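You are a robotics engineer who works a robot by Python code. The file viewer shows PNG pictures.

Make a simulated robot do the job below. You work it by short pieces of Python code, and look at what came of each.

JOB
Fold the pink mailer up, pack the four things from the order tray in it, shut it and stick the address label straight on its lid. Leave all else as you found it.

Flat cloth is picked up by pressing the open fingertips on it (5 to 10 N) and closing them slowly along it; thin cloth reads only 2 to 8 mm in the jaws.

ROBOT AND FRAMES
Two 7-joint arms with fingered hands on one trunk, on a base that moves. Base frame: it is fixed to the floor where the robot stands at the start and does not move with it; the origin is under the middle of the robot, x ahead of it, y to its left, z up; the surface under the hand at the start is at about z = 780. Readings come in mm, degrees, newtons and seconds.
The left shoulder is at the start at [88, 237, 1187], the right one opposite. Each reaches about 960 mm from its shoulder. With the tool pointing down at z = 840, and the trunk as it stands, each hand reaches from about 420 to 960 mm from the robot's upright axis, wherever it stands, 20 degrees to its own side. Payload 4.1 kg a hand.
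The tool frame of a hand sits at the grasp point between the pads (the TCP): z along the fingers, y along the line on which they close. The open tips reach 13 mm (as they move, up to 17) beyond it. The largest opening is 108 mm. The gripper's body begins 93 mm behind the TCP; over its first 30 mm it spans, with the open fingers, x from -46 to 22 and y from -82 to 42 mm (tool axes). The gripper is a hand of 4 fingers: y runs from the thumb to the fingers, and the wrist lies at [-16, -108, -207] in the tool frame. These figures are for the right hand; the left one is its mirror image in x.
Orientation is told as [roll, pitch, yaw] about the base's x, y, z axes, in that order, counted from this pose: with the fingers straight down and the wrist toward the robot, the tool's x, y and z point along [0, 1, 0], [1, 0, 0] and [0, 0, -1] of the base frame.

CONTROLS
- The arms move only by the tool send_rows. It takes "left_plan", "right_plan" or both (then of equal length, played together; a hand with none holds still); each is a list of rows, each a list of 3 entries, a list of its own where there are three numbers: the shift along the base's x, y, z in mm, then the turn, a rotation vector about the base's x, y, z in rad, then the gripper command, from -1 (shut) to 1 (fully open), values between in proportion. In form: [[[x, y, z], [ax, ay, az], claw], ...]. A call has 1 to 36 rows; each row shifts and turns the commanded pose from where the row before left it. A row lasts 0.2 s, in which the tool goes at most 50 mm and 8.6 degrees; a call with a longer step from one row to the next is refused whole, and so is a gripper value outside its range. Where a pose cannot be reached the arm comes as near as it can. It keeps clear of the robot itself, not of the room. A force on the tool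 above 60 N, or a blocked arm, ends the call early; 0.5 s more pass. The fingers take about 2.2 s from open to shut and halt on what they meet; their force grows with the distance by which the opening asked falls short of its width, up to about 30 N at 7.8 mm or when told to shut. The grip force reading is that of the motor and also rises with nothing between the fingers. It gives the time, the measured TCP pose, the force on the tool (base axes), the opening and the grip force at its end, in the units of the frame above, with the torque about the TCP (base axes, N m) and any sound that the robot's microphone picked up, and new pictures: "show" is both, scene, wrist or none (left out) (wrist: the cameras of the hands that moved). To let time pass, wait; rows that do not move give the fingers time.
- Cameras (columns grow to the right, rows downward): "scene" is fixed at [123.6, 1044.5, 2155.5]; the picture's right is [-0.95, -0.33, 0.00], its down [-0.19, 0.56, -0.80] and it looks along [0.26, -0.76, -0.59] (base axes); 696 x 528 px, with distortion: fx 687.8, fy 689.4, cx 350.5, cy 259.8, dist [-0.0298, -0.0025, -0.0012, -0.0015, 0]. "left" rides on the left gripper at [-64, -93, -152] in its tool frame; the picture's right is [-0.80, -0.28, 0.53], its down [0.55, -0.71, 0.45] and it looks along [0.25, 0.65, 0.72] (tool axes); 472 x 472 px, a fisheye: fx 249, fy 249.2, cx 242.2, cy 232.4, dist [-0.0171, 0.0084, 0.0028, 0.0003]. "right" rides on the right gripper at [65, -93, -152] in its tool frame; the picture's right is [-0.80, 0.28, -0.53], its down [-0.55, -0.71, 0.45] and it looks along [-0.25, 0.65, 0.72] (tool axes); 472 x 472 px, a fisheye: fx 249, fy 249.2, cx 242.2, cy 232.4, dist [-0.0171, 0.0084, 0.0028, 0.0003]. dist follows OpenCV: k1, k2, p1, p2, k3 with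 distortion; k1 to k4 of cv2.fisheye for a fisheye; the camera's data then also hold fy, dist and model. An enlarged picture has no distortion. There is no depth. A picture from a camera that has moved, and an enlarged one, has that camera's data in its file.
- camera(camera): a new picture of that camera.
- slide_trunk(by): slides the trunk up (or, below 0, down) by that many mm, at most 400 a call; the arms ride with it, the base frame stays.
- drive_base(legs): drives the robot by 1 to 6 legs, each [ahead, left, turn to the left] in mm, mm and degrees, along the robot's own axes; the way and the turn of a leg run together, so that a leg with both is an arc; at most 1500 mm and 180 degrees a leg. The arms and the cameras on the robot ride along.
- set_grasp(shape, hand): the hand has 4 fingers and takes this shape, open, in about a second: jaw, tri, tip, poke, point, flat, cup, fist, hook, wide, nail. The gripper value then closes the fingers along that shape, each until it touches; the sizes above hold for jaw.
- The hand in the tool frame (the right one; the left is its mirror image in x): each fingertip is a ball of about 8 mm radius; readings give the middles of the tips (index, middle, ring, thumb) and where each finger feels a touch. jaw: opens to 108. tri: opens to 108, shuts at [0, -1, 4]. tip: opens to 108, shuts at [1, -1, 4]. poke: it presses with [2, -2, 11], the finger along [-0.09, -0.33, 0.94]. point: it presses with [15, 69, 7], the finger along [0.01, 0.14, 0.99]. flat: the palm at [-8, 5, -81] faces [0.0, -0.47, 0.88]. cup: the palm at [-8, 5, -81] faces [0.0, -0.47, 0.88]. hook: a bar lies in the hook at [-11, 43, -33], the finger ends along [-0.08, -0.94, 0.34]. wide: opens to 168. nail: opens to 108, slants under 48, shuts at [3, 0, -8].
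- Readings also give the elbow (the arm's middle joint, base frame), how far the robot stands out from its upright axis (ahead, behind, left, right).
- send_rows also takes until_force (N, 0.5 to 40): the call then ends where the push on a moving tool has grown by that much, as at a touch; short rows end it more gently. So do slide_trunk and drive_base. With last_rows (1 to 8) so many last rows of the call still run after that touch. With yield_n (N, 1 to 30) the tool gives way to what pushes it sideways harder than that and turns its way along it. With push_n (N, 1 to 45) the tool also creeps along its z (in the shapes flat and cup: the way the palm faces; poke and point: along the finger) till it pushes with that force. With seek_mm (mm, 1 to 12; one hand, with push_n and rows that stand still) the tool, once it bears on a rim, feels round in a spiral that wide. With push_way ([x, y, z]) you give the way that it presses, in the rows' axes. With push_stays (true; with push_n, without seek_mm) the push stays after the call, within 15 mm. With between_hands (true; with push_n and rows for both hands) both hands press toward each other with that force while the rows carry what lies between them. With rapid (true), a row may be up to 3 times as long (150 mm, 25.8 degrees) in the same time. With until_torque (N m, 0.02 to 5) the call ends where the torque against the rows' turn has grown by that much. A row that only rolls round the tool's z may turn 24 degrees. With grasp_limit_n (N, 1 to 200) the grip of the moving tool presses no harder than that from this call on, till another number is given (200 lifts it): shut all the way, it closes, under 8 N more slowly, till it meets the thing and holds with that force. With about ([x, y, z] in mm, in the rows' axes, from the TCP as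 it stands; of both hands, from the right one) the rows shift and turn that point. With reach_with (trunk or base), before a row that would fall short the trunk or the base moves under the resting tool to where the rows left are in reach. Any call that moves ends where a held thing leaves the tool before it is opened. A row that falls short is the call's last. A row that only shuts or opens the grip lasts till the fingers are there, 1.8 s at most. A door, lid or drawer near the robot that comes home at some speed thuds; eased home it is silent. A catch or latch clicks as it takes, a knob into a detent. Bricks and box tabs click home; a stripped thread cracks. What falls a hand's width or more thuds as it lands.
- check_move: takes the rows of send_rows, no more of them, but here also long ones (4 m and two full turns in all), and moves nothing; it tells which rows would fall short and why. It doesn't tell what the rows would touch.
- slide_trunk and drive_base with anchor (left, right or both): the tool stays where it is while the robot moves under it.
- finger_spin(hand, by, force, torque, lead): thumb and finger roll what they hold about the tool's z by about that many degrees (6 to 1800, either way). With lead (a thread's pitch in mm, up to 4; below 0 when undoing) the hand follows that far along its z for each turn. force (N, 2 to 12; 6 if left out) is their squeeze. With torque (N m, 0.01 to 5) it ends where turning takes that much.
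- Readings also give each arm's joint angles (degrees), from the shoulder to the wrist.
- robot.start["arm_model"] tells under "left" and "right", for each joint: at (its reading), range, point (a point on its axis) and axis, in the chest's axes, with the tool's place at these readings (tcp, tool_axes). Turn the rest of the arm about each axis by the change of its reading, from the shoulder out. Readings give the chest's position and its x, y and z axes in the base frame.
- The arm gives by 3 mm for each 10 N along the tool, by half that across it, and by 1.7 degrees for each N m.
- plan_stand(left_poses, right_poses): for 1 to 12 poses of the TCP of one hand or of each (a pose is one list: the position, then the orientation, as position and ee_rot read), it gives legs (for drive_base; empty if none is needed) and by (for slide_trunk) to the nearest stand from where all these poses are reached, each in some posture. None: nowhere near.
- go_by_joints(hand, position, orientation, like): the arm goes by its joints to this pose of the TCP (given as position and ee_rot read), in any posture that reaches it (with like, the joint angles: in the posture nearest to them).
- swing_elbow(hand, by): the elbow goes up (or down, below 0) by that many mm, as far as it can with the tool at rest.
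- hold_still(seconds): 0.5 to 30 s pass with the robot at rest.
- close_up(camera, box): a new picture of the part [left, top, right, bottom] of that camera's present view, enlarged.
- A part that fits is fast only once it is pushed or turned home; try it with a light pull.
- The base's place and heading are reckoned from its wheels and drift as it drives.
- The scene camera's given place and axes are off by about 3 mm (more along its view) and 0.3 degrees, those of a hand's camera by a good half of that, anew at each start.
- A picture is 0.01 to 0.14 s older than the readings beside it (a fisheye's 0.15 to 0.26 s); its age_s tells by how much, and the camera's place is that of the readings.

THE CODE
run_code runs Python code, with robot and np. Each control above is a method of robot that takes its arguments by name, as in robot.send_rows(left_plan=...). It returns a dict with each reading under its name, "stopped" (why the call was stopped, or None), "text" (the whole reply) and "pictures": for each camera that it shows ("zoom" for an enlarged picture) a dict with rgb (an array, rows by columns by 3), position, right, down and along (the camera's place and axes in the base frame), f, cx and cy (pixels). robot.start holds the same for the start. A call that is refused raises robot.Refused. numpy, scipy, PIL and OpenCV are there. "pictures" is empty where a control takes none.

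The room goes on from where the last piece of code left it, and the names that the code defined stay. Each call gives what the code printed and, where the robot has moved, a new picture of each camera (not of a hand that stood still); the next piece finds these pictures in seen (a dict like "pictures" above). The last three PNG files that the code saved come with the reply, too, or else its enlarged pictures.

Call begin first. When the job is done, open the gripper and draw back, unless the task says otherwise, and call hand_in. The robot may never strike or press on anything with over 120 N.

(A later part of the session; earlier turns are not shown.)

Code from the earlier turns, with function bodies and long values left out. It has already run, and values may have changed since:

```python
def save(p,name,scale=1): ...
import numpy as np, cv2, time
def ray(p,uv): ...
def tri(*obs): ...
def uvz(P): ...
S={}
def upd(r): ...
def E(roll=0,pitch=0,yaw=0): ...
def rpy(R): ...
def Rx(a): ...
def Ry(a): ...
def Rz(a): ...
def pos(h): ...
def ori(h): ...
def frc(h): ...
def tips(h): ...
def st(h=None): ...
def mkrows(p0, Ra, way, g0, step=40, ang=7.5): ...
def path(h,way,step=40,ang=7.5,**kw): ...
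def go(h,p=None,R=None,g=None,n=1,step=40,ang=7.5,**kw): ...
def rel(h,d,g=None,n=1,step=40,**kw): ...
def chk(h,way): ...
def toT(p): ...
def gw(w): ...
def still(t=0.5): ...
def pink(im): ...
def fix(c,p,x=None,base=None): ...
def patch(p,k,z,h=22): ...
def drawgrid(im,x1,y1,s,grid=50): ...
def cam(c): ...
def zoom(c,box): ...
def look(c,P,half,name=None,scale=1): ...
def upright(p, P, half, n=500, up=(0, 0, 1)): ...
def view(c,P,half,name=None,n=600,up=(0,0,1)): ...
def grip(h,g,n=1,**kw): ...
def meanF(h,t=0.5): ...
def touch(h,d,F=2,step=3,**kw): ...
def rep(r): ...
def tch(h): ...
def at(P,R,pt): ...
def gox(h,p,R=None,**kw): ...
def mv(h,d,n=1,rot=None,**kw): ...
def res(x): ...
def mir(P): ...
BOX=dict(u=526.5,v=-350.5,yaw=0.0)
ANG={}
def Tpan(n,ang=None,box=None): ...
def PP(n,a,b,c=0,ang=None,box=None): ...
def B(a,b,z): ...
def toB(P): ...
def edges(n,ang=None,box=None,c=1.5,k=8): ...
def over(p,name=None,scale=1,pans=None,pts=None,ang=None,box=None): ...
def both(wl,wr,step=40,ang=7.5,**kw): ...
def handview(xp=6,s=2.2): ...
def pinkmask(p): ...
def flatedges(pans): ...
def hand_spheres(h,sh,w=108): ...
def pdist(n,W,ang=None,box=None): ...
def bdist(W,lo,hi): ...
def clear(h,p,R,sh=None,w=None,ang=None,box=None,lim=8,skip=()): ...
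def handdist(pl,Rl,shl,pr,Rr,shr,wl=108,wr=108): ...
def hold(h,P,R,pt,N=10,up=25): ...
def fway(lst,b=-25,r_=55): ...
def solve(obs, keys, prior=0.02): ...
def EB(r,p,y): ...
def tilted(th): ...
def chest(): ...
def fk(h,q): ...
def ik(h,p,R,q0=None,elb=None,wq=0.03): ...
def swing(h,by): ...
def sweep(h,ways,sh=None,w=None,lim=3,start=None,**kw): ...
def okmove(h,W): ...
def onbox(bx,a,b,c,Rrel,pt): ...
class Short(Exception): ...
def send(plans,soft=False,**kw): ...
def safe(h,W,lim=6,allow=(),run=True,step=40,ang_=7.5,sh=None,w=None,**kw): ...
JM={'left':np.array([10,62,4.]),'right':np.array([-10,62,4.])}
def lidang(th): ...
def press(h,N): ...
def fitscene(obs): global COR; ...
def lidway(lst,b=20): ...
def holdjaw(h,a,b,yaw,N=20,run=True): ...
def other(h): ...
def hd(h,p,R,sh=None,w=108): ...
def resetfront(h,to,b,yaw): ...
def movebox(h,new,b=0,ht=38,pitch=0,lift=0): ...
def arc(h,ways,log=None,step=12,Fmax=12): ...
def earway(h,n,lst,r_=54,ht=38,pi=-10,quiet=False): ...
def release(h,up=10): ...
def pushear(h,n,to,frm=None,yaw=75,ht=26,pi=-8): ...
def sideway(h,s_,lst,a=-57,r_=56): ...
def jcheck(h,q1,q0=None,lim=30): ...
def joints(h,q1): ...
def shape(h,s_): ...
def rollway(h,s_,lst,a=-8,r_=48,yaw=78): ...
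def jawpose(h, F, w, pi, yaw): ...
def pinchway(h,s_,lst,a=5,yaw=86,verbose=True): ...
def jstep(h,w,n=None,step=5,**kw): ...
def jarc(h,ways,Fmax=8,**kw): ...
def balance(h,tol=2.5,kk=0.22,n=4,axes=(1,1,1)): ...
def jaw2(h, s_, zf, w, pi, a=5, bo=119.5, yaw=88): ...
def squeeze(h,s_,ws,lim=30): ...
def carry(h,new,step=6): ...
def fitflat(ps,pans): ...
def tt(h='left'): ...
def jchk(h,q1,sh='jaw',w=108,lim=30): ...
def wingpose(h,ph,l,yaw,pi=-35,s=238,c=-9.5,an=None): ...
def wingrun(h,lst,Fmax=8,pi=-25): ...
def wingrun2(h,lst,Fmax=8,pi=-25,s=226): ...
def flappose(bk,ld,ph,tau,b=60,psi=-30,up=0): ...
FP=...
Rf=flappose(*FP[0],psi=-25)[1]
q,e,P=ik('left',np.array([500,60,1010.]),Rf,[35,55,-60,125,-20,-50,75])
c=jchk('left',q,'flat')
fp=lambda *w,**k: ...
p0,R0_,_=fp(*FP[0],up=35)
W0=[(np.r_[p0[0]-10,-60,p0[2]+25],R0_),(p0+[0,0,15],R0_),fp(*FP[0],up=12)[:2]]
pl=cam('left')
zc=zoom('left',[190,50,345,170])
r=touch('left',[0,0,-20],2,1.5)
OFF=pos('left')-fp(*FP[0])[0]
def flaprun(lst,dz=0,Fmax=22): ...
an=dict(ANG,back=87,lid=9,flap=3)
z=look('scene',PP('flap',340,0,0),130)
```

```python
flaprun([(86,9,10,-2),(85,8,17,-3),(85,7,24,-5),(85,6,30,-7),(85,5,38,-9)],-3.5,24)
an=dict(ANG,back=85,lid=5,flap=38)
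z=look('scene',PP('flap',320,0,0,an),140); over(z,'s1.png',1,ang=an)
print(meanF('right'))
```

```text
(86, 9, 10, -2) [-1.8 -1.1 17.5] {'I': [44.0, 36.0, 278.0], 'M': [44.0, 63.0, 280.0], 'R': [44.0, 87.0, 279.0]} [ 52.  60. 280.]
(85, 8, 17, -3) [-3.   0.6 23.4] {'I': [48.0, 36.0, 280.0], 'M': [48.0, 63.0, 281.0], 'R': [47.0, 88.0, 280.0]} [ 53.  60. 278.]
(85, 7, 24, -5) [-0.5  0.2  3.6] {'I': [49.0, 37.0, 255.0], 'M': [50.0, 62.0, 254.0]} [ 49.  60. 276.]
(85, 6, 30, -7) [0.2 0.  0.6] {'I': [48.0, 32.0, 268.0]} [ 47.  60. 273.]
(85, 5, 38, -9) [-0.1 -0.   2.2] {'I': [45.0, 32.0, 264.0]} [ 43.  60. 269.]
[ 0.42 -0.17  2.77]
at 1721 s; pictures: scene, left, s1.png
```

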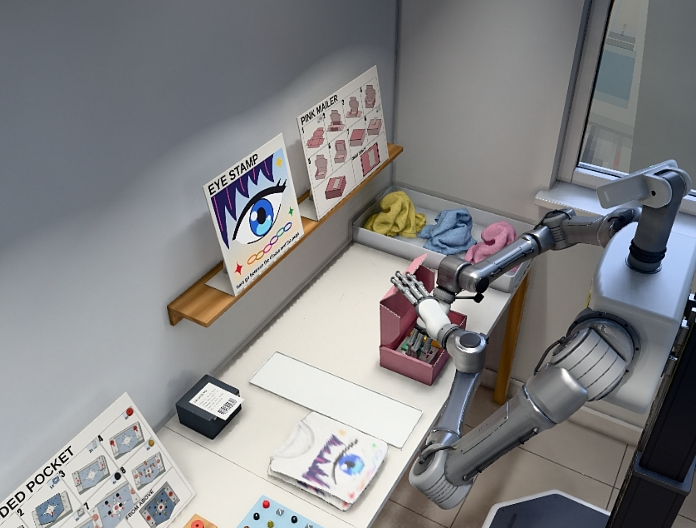

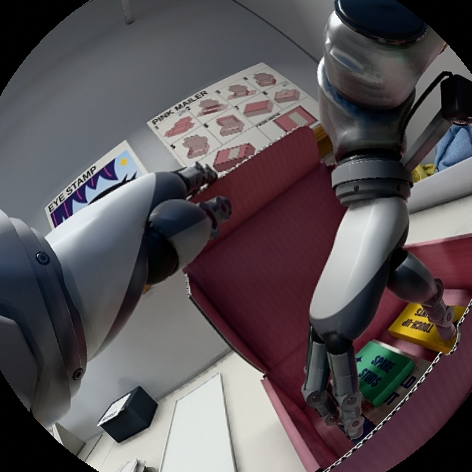

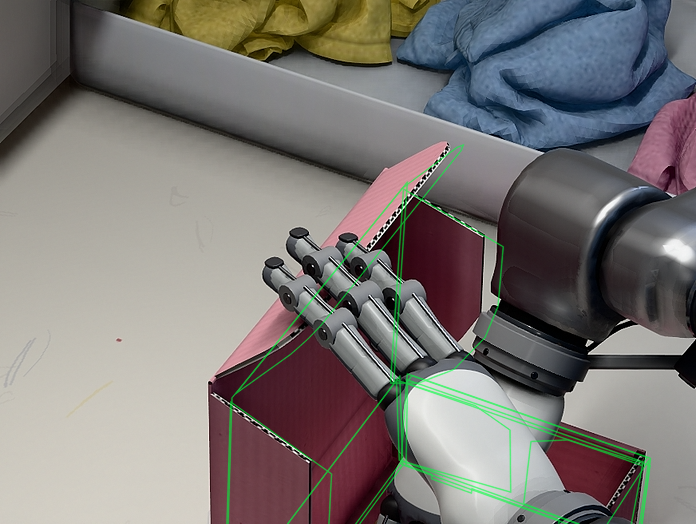

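```python
st(); print(tch('right'),S['chest position'])
ANG.update(back=84,lid=0,flap=50)
solve([(z,'flap',(357.5,-86),(447,144),0),(z,'lid',(296,107),(210,381),-1.5),(z,'wL',(268,168),(310,461),0)],['lid','flap'])
pl=cam('left'); over(pl,'l.png',2); pr=cam('right'); over(pr,'r.png',2)
```

```text
L p [ 473.2 -202.5  956.2] rpy [  6.5 -49.  -28.9] F [-0.4 -1.1  1.9] w 103.5 gf 0.0 flat elb [192. 225. 968.] q [ 30  29 -72 112 -48 -57  82]
R p [ 430.  -251.6  807.3] rpy [-0.6 -1.5 80.8] F [0.9 0.4 2.2] w 100.4 gf 0.1 jaw elb [ 217. -636. 1066.] q [ 37  48 -62 114  64 -49 -17]
{'T': [424.9, -313.3, 796.4]} [-113.2, -138.7, 1260.6]
{'lid': 2.1, 'flap': 44.6} res 2.7
at 1724 s; pictures: l.png, r.png
```

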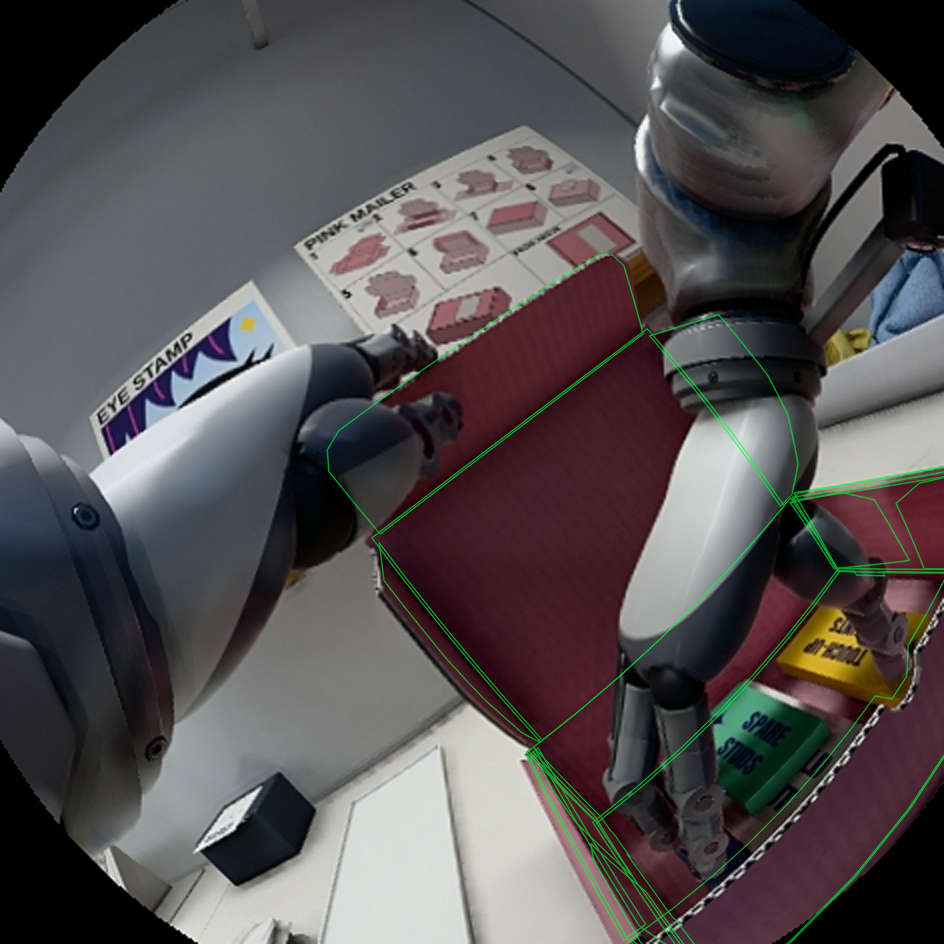

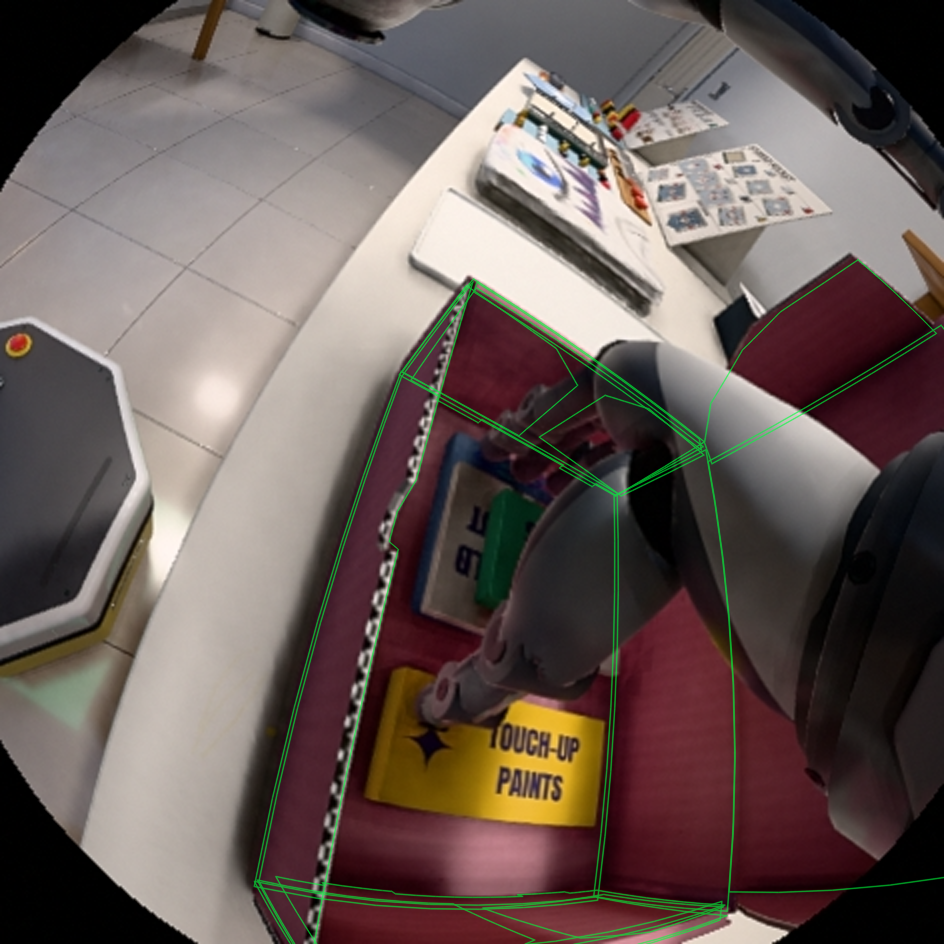

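```python
press('right',12)
flaprun([(84.5,3,50,-11),(84.5,3,60,-14),(84.5,2,70,-15),(84.5,2,78,-17),(84.5,2,85,-18)],0,12)
an=dict(ANG,back=84.5,lid=2,flap=85)
z=look('scene',PP('flap',320,0,0,an),140); over(z,'s1.png',1,ang=an)
pl=cam('left'); over(pl,'l.png',2,ang=an)
print(meanF('right'))
```

```text
press 10.1 {'M': [449.0, -190.5, 795.5], 'T': [423.8, -314.0, 795.4]}
(84.5, 3, 50, -11) [-0.3 -0.6  2.4] {'I': [43.0, 32.0, 263.0]} [ 42.  60. 261.]
(84.5, 3, 60, -14) [-0.9  0.7  3.3] {'I': [38.0, 31.0, 253.0]} [ 36.  60. 252.]
(84.5, 2, 70, -15) [-0.9 -0.9  3.6] {'I': [35.0, 32.0, 241.0]} [ 33.  60. 243.]
(84.5, 2, 78, -17) [-0.8 -0.3  2.2] {'I': [33.0, 31.0, 236.0]} [ 30.  60. 235.]
(84.5, 2, 85, -18) [-0.9 -0.7  2.7] {'I': [30.0, 31.0, 229.0]} [ 29.  60. 227.]
[-0.53  0.12 10.54]
at 1741 s; pictures: scene, left, s1.png, l.png
```

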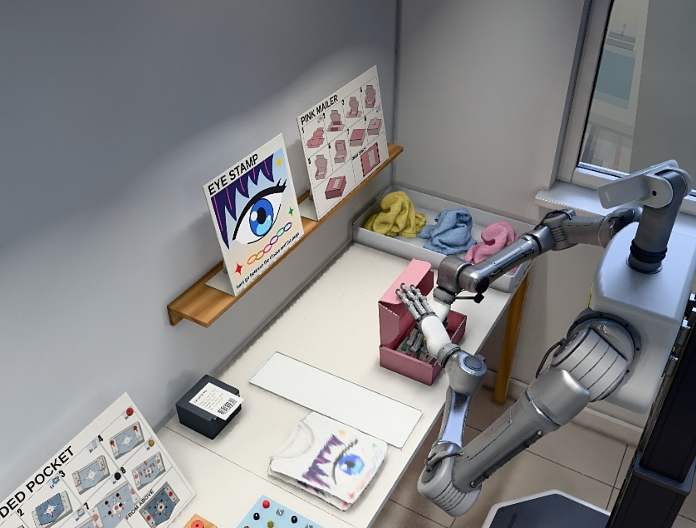

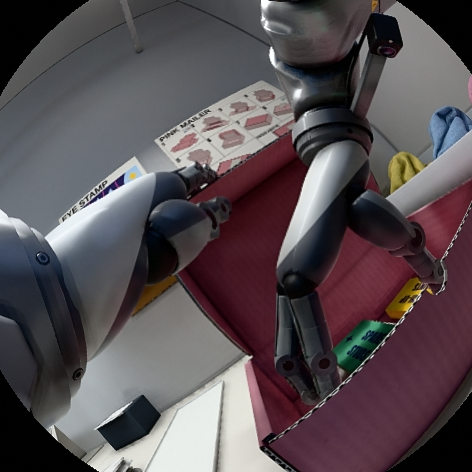

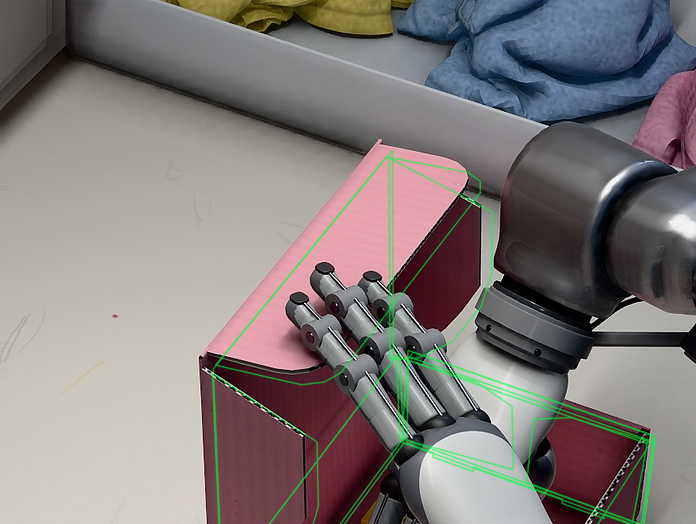

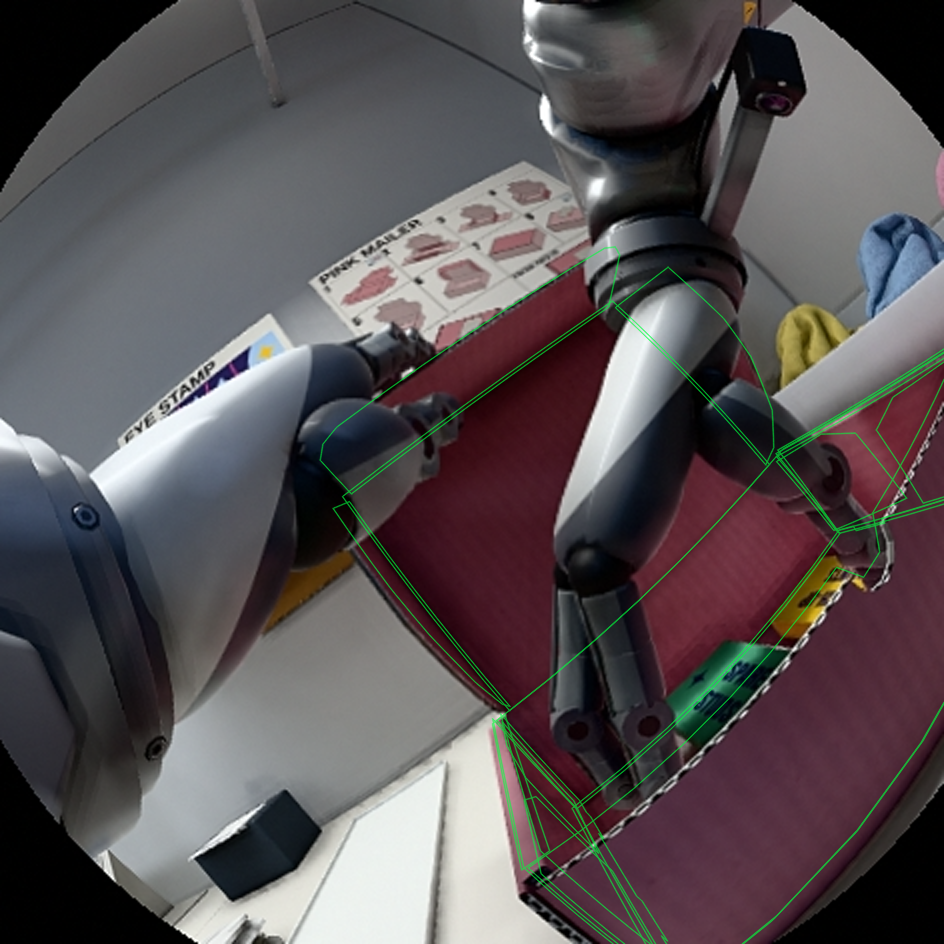

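```python
flaprun([(84.5,2,90,-18.5),(84.5,2,94,-19),(84.5,2,80,-17),(84.5,3,68,-15),(84.5,3,55,-13)],0,12)
p,R,_=fp(84.5,3,50,-10,up=25); go('left',p,R,step=10); still()
ANG.update(back=85,lid=2,flap=62)
z=look('scene',PP('flap',320,0,0),140); over(z,'s1.png',1)
pl=cam('left'); over(pl,'l.png',2)
```

```text
(84.5, 2, 90, -18.5) [-0.9 -1.3  2.3] {'I': [28.0, 34.0, 221.0]} [ 28.  60. 222.]
(84.5, 2, 94, -19) [-0.5  0.8  2. ] {'I': [29.0, 31.0, 217.0]} [ 28.  60. 217.]
(84.5, 2, 80, -17) [-0.3 -0.4  0.9] {'I': [32.0, 32.0, 232.0]} [ 30.  60. 233.]
(84.5, 3, 68, -15) [ 0.  -0.1  0.2] {} [ 31.  60. 245.]
(84.5, 3, 55, -13) [ 0.  -0.  -0.1] {} [ 39.  60. 257.]
at 1757 s; pictures: scene, left, s1.png, l.png
```

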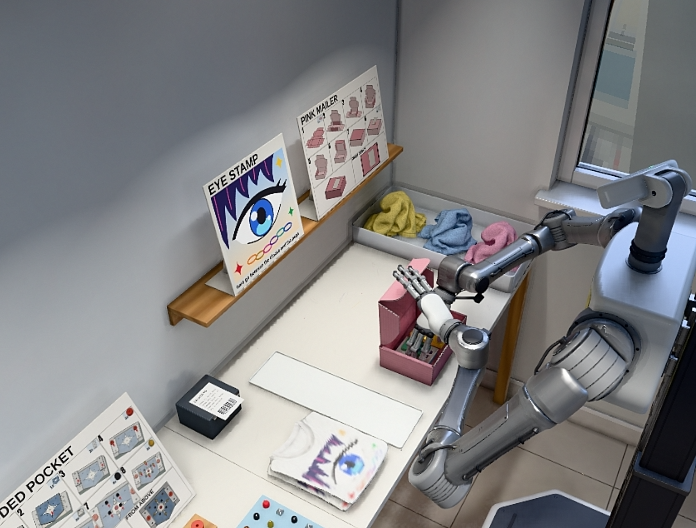

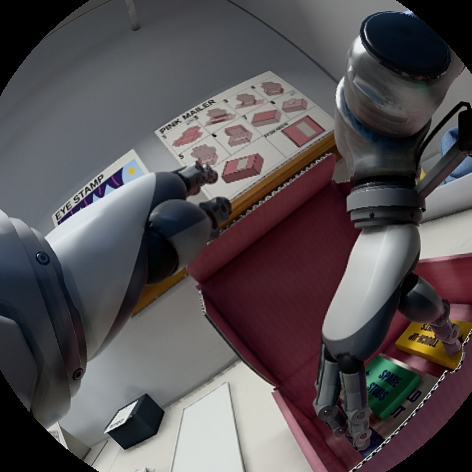

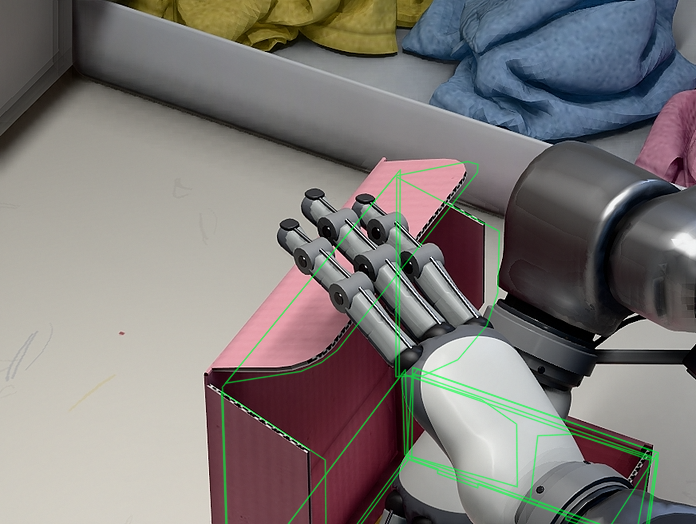

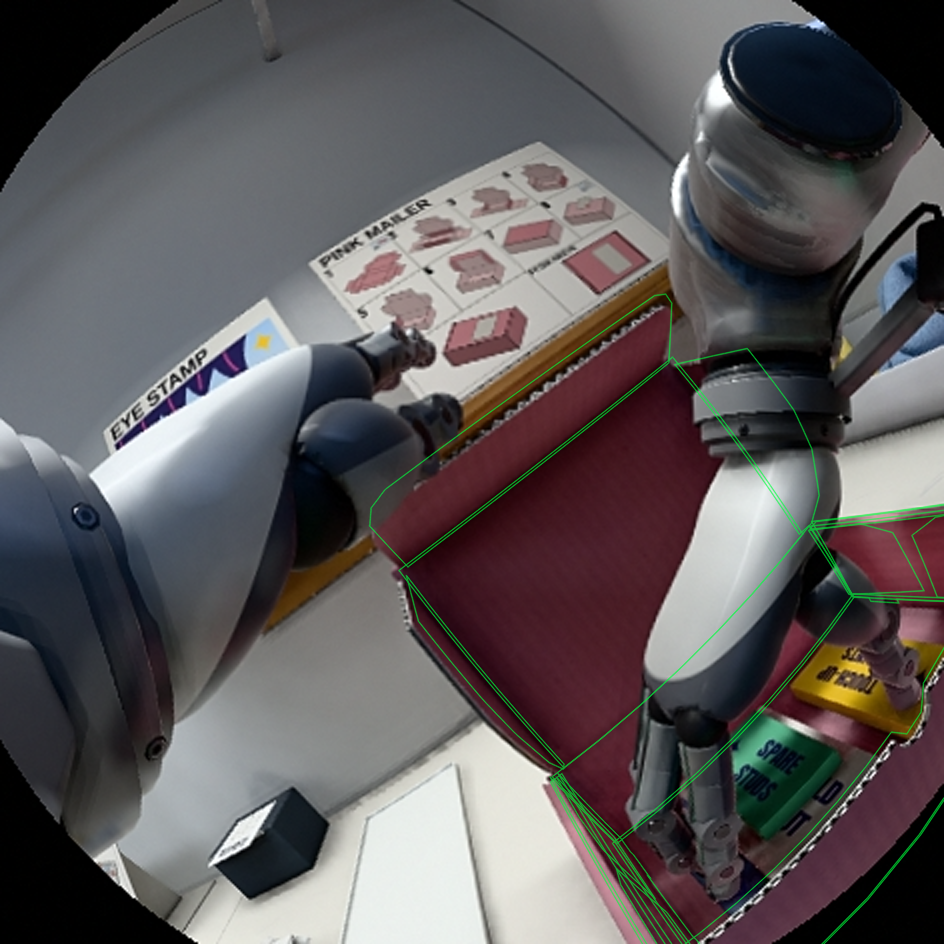

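```python
solve([(z,'flap',(357.5,-86),(465,170),0),(z,'lid',(296,107),(206,374),-1.5),(z,'wL',(268,168),(308,451),0),(pl,'flap',((357.5,-80),(357.5,80)),(np.array([560,377])/2),0)],['lid','flap'])
def lidang(th,ph=None):
    # th: lid lean from upright, forward
    bk=float(np.clip(85+(th+5)*0.35,85,90)); return dict(ANG,back=bk,lid=90+th-bk,flap=ANG['flap'] if ph is None else ph)
def hookpose(th,pi,b=45,s=268,yaw=0,c=-11):
    an=lidang(th); R=EB(0,pi,yaw); return at(PP('lid',s,b,c,an),R,JM['left']),R,an
HK=[(-5,10),(5,8),(15,5),(25,2),(35,-2),(45,-6),(55,-9),(65,-12)]
for y in (25,40):
    Rh=EB(0,0,y); ph=at(B(-24,-48,15+9.5),Rh,[0,61.5,4])
    print('hold',y,ph.round(),ik('right',ph,Rh)[:2],clear('right',ph,Rh,'jaw',108,lim=10))
    for th,pi in HK[:6]:
        p,R,an=hookpose(th,pi,yaw=-10)
        print(th,p.round(),clear('left',p,R,'jaw',108,ang=an,lim=6),round(handdist(p,R,'jaw',ph,Rh,'jaw',108,108)[0]),clear('right',ph,Rh,'jaw',108,ang=an,lim=25,skip=('base','table','front','feR','sideR','brR','inR','beR')))
```

```text
{'lid': -1.4, 'flap': 69.8} res 2.1
hold 25 [ 382. -345.  808.] (array([  3.67,  39.08, -38.57, 128.12,  15.46, -69.16,  29.17]), np.float64(0.03359470706853109)) {}
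-5 [ 503. -224.  986.] {'lid': ('I2', -3.8), 'flap': ('I2', -3.8)} 138 {}
5 [ 477. -224.  986.] {'lid': ('Itip', -1.4), 'flap': ('I2', -0.1)} 132 {}
15 [ 453. -225.  981.] {'lid': ('Itip', -1.3), 'flap': ('I2', 3.3)} 118 {}
25 [ 432. -225.  972.] {'lid': ('Itip', -1.1)} 102 {'wR': ('palm', 17.3)}
35 [ 412. -225.  959.] {'lid': ('Itip', -0.7)} 86 {'wR': ('palm', 6.3)}
45 [ 394. -225.  942.] {'lid': ('Itip', -0.4)} 76 {'flap': ('palm', -2.2), 'wR': ('palm', 0.8)}
hold 40 [ 391. -359.  808.] (array([  9.1 ,  49.38, -41.63, 126.37,  30.76, -58.43,  18.36]), np.float64(0.028763184920021282)) {}
-5 [ 503. -224.  986.] {'lid': ('I2', -3.8), 'flap': ('I2', -3.8)} 142 {}
5 [ 477. -224.  986.] {'lid': ('Itip', -1.4), 'flap': ('I2', -0.1)} 138 {}
15 [ 453. -225.  981.] {'lid': ('Itip', -1.3), 'flap': ('I2', 3.3)} 134 {'wR': ('palm', 20.0)}
25 [ 432. -225.  972.] {'lid': ('Itip', -1.1)} 119 {'wR': ('palm', 8.2)}
35 [ 412. -225.  959.] {'lid': ('Itip', -0.7)} 104 {'flap': ('flange', 23.0), 'wR': ('palm', -7.1)}
45 [ 394. -225.  942.] {'lid': ('Itip', -0.4)} 90 {'flap': ('palm', -2.3), 'wR': ('palm', -11.8)}
at 1757 s; pictures: none, as the robot has not moved
```

```python
HK=[(-6,4),(5,3),(15,2),(25,0),(35,-3),(45,-6),(55,-9),(65,-12)]
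Rh=EB(0,0,8); ph=at(B(-26,-46,15+9.5),Rh,[0,61.5,4])
print('hold',ph.round(),ik('right',ph,Rh)[:2],clear('right',ph,Rh,'jaw',108,lim=10))
for th,pi in HK[:6]:
    p,R,an=hookpose(th,pi,b=55,yaw=-8,s=272)
    print(th,p.round(),clear('left',p,R,'jaw',108,ang=an,lim=6),handdist(p,R,'jaw',ph,Rh,'jaw',108,108),clear('right',ph,Rh,'jaw',108,ang=an,lim=25,skip=('base','table','front','feR','sideR','brR','inR','beR')))
# left hand off to the side first
safe('left',[(pos('left')+[-10,0,40],ori('left')),(np.array([480,-40,1030.]),EB(0,-25,-20))])
shape('left','jaw')
release('right',10)
Wr=[(pos('right')+[0,0,30],ori('right')),(pos('right')+[-12,0,82],ori('right')),(np.array([385,-300,895.]),EB(0,0,45)),(ph+[0,0,85],Rh),(ph+[0,0,20],Rh)]
print(okmove('right',Wr),sweep('right',Wr,None,None,lim=8))
```

```text
hold [ 375. -326.  808.] (array([  1.14,  28.33, -39.55, 127.6 ,  -0.93, -79.96,  40.8 ]), np.float64(0.0384601516823587)) {}
-6 [ 505. -216.  983.] {'lid': ('I2', -4.7), 'flap': ('I2', -4.7)} (129.3, 'Ttip', 'palm') {}
5 [ 476. -217.  985.] {'lid': ('I2', -0.9), 'flap': ('I2', -0.9)} (112.0, 'cam', 'wrist') {}
15 [ 452. -217.  982.] {'lid': ('Itip', -0.7), 'flap': ('I2', 2.6)} (95.1, 'cam', 'wrist') {}
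25 [ 430. -217.  974.] {'lid': ('Itip', -0.5), 'flap': ('I2', 5.7)} (76.1, 'cam', 'wrist') {}
35 [ 410. -217.  961.] {'lid': ('Itip', -0.2)} (55.8, 'cam', 'wrist') {'wR': ('palm', 19.8)}
45 [ 392. -217.  945.] {'lid': ('Itip', 0.1)} (38.9, 'cam', 'wrist') {'flap': ('palm', -0.2), 'wR': ('palm', 15.3)}
(True, 'every row is in reach') {}
at 1765 s; pictures: scene, right, left
```

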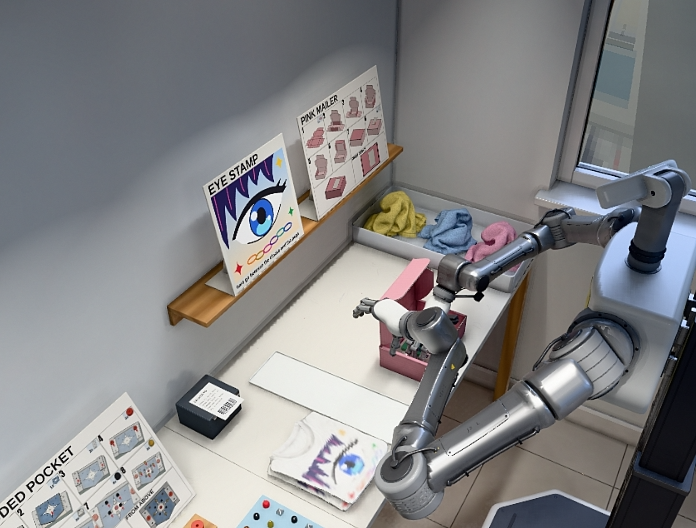

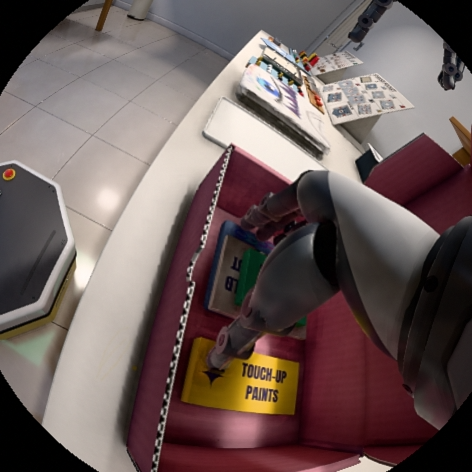

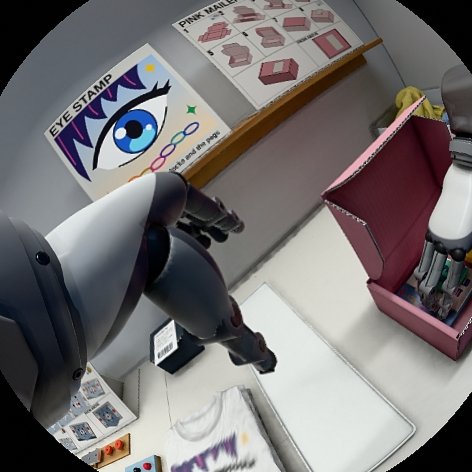

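```python
safe('right',Wr,lim=8,step=25,ang_=5); gox('right',ph+[0,0,10],Rh); print(toB(tips('right')))
r=touch('right',[0,0,-16],2.5,1.5); print(r['stopped'],tch('right'))
press('right',14)
hk=lambda th,pi,c=-11: hookpose(th,pi,b=55,yaw=-8,s=272,c=c)
p,R,an=hk(-6.5,8,-22)
W=[(np.array([500,-80,1075.]),R),(p+[0,0,95],R),(p,R)]
print(okmove('left',W+[hk(*w)[:2] for w in HK[1:]]))
safe('left',W,lim=5); still(); st()
pl=cam('left'); over(pl,'l.png',2); pr=cam('right'); over(pr,'r.png',2)
```

```text
[[ -25.79  -35.59   34.23]
 [ -21.82  -54.32   34.76]
 [ -19.04  -72.52   38.49]
 [-144.45  -69.15   37.28]]
stopped in row 8 (right hand): the force on the tool changed by as much as was asked; the commanded pose now lies on the row's line, as far along as the tool got {'M': [441.4, -328.8, 795.7]}
press 13.7 {'M': [442.6, -325.6, 796.1]}
(True, 'every row is in reach')
L p [ 517.1 -218.   987. ] rpy [ 0.2  8.  -7.3] F [ 0.6  0.1 -0.2] w 105.4 gf 0.1 jaw elb [ 359.  134. 1148.] q [ 67  24 -68 106  43 -93  81]
R p [ 377.4 -325.2  806.5] rpy [-0.2 -1.5  8.6] F [-4.   1.5 12.3] w 104.9 gf 0.0 jaw elb [  67. -625.  965.] q [  9  41 -53 128  -2 -76  59]
at 1781 s; pictures: scene, right, left, l.png, r.png
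```

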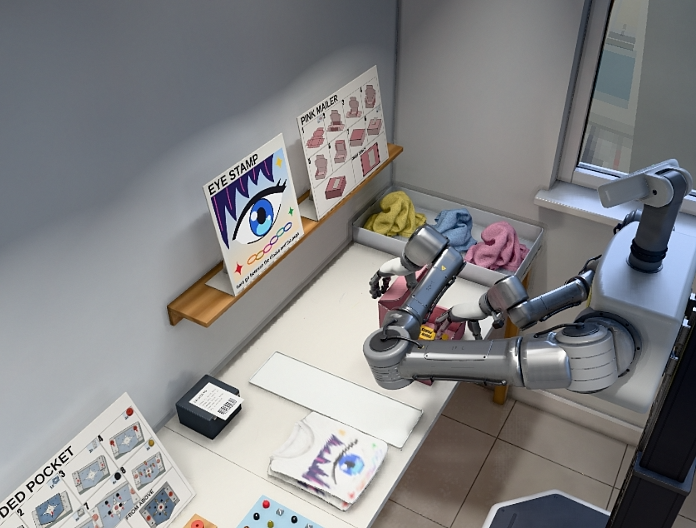

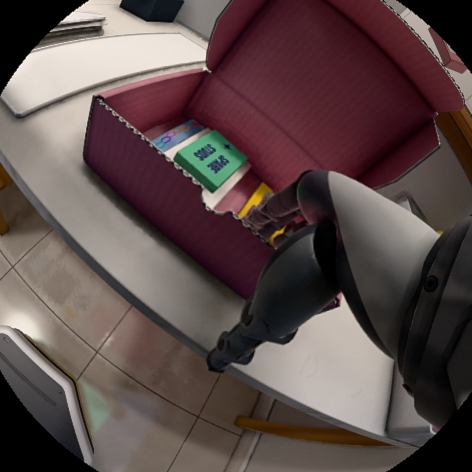

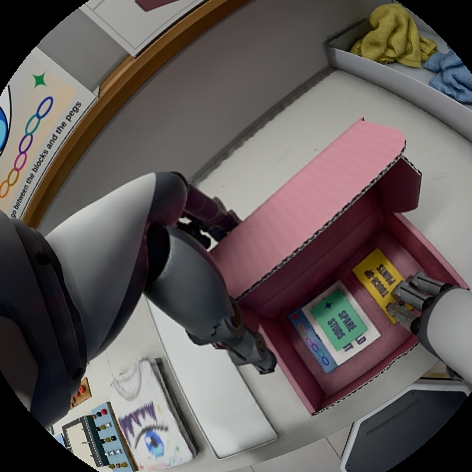

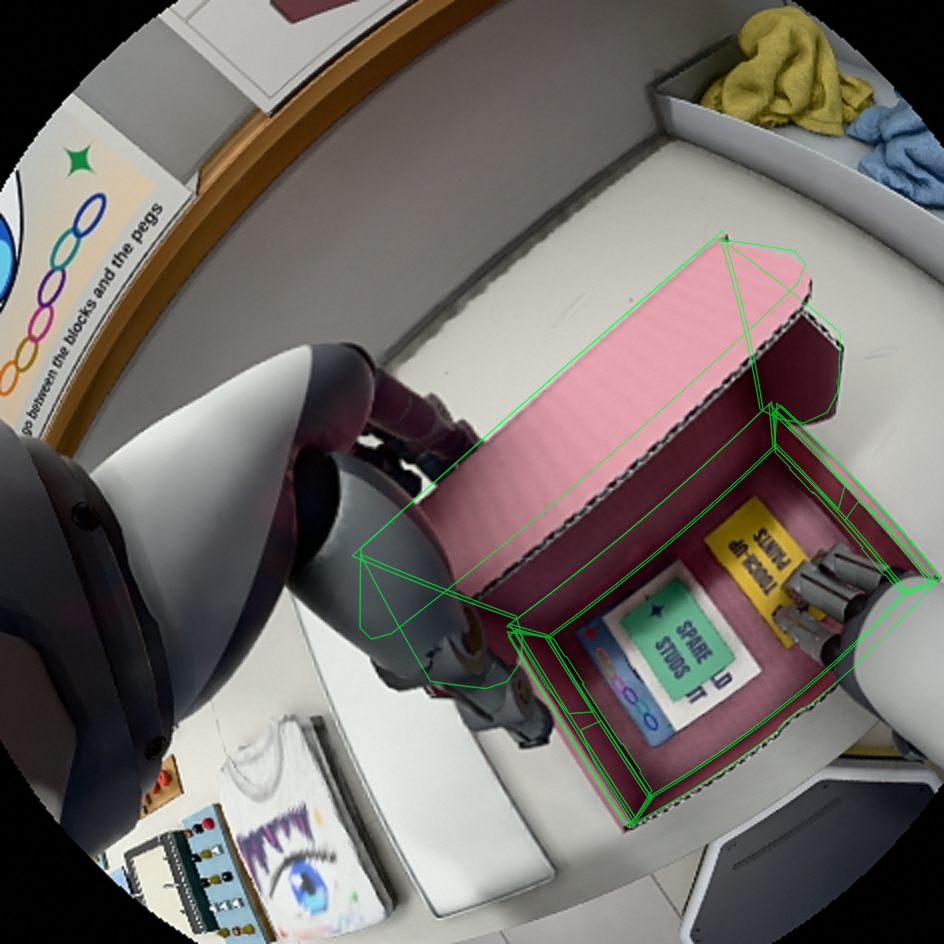

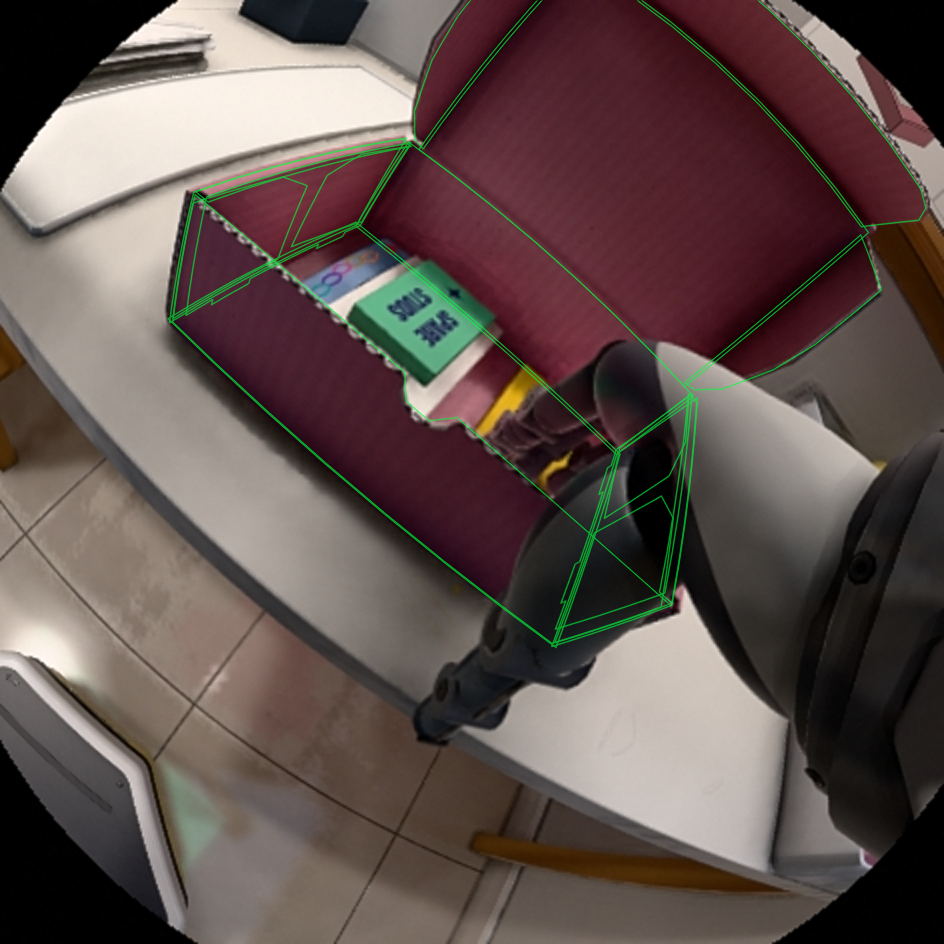

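```python
l1=view('left',PP('flap',335,-70,0),60,None,700); over(l1,'l1.png',1)
r1=view('right',PP('flap',320,-85,0),60,None,700); over(r1,'r1.png',1)
```

```text
at 1781 s; pictures: l1.png, r1.png
```

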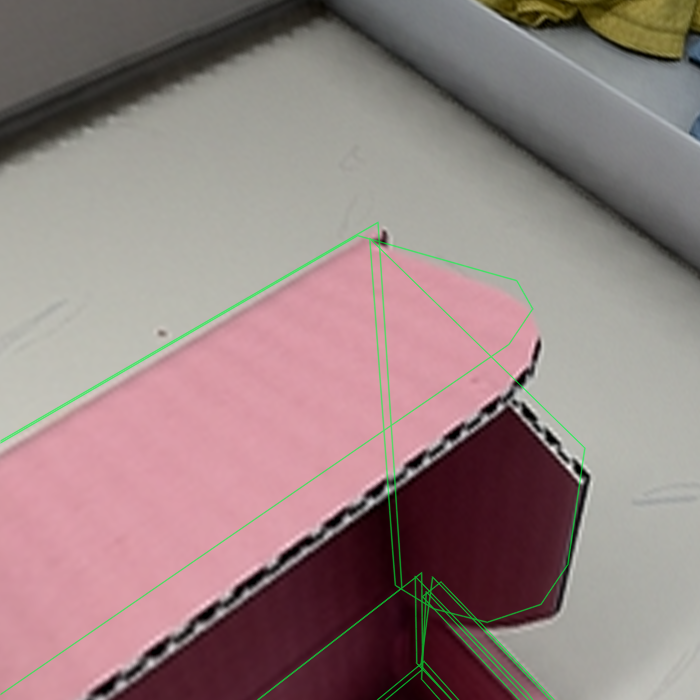

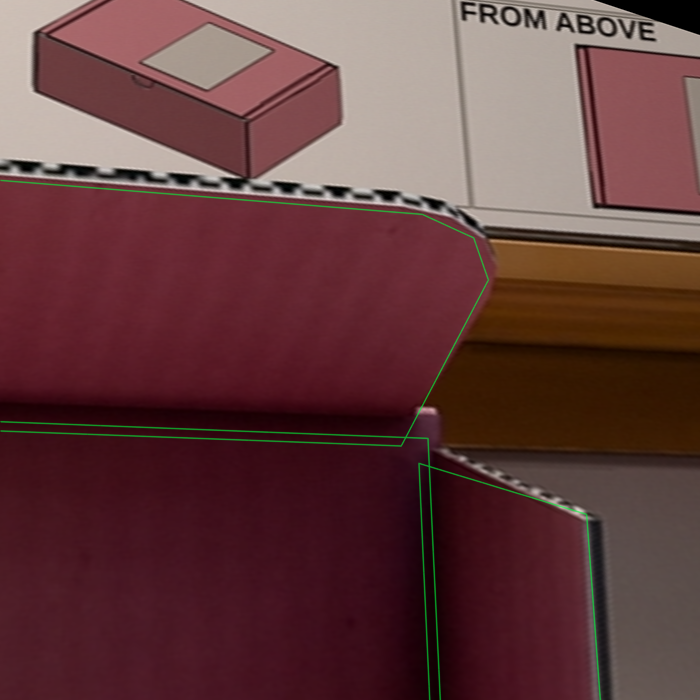

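```python
def edge_az(o1,o2):
    # a,z of a line along b seen in two pictures
    A=[];b_=[]
    for p,px in (o1,o2):
        o,d=ray(p,px); o=toB(o); d=Rz(-BOX['yaw'])@d; n=np.array([d[2],-d[0]]); A.append(n); b_.append(n@o[[0,2]])
    return np.linalg.solve(A,b_)
T=edge_az((l1,(350,512)),(r1,(200,178))); print('tip',T)
c=tri((l1,(384,238)),(r1,(430,411))); print('corner',toB(c[0]),c[1])
w=tri((l1,(586,480)),(r1,(595,518))); print('wing',toB(w[0]),w[1])
print('model',toB(PP('flap',357.5,0,0)),toB(PP('lid',293.5,-107,0)),toB(PP('wR',268,-168,0)),toB(PP('lid',144.5,0,0)))
```

```text
tip [ 33.12 245.07]
corner [  89.96 -103.68  221.03] [1.14 1.14]
wing [  30.12 -106.97  197.06] [1.6 1.6]
model [ 41.72   0.   245.99] [  98.94 -107.    217.32] [  35.64 -111.28  198.73] [82.43  0.   69.24]
at 1781 s; pictures: none, as the robot has not moved
```

```python
ANG.update(back=85.5,lid=1.6,flap=67.5)
def hookrun(lst,Fmax=7):
    for w in lst:
        p,R,an=hk(*w); go('left',p,R,step=4,ang=1.5); F=meanF('left',1); t=tch('left')
        print(w,F.round(1),{k:toB(np.array(v)).round().tolist() for k,v in (t or {}).items()})
        if np.linalg.norm(F)>Fmax: raise Short('force')
hookrun([(-2,7),(4,6),(10,5),(16,3),(22,2)])
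an=lidang(22)
pl=cam('left'); over(pl,'l.png',2,ang=an); pr=cam('right'); over(pr,'r.png',2,ang=an); print(meanF('right'))
```

```text
(-2, 7) [ 0.4 -0.   0.2] {'I': [81.0, 36.0, 219.0]}
(4, 6) [0.8 0.2 0. ] {'I': [61.0, 41.0, 218.0]}
(10, 5) [ 1.1 -0.1 -0.2] {'I': [47.0, 37.0, 217.0]}
(16, 3) [1.4 0.2 0.7] {'I': [40.0, 37.0, 213.0]}
(22, 2) [ 2.5 -0.4  0. ] {'I': [21.0, 37.0, 186.0]}
[-2.45  1.44 12.56]
at 1794 s; pictures: scene, left, l.png, r.png
```

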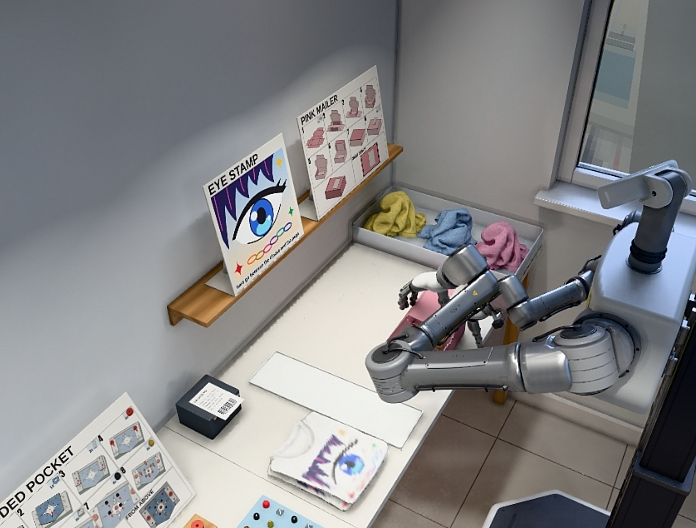

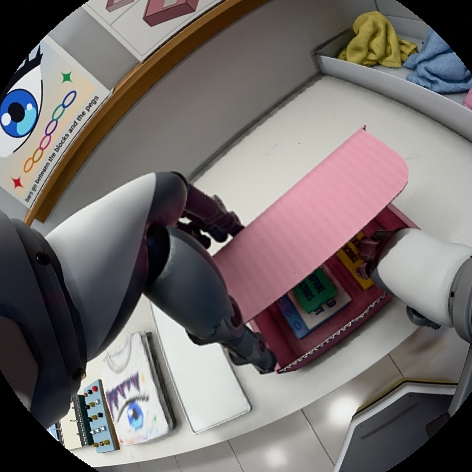

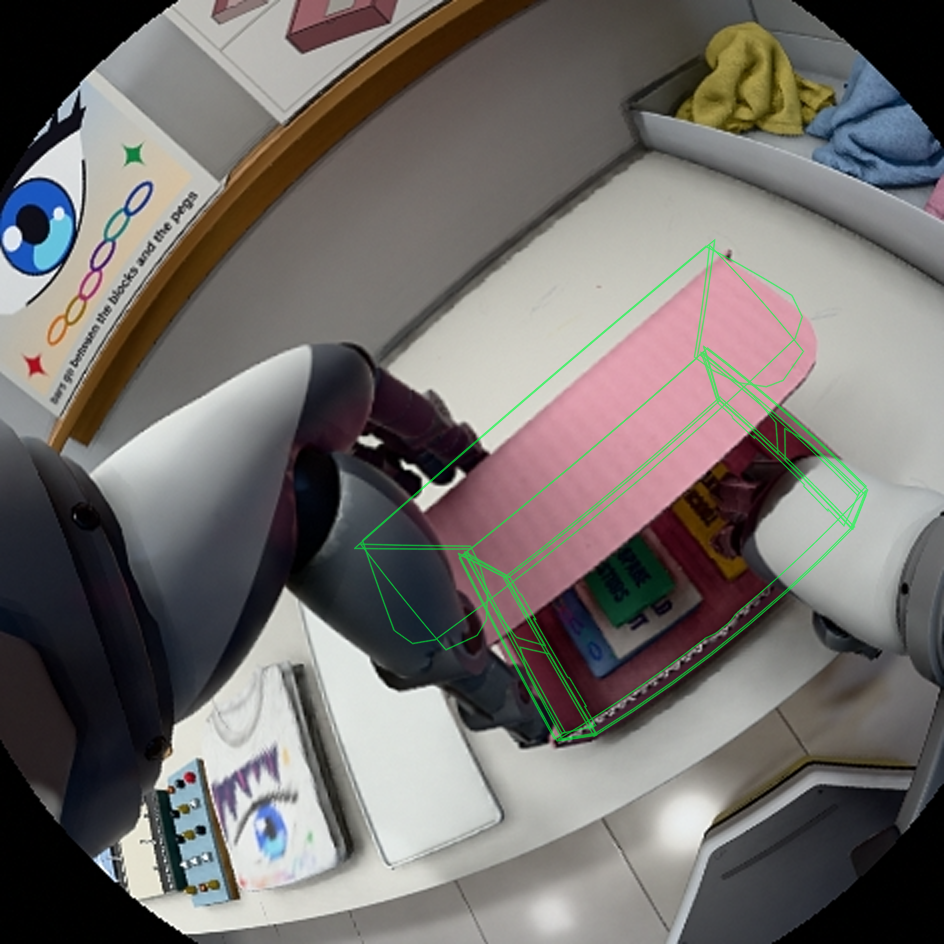

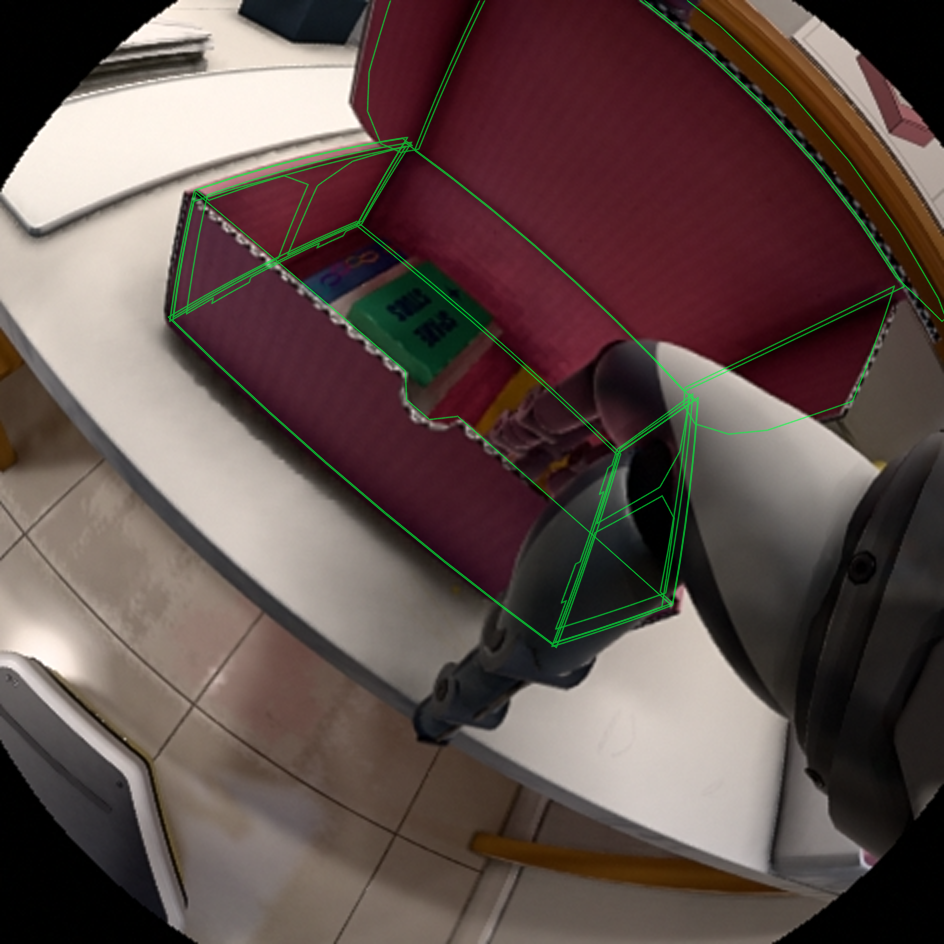

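```python
hookrun([(27,0),(32,-2),(35,-3)])
an=lidang(37)
r1=view('right',B(45,108,75),55,None,700); over(r1,'r1.png',1,ang=an)
pr=cam('right'); over(pr,'r.png',2,ang=an); pl=cam('left'); over(pl,'l.png',2,ang=an); print(meanF('right'))
```

```text
(27, 0) [ 1.9 -0.5  0.2] {'I': [11.0, 39.0, 183.0]}
(32, -2) [1.3 0.2 0.4] {'I': [9.0, 36.0, 180.0]}
(35, -3) [ 1.3 -0.1  0.4] {'I': [3.0, 37.0, 178.0]}
[-2.15  1.49 12.29]
at 1801 s; pictures: scene, left, r1.png, r.png, l.png
```

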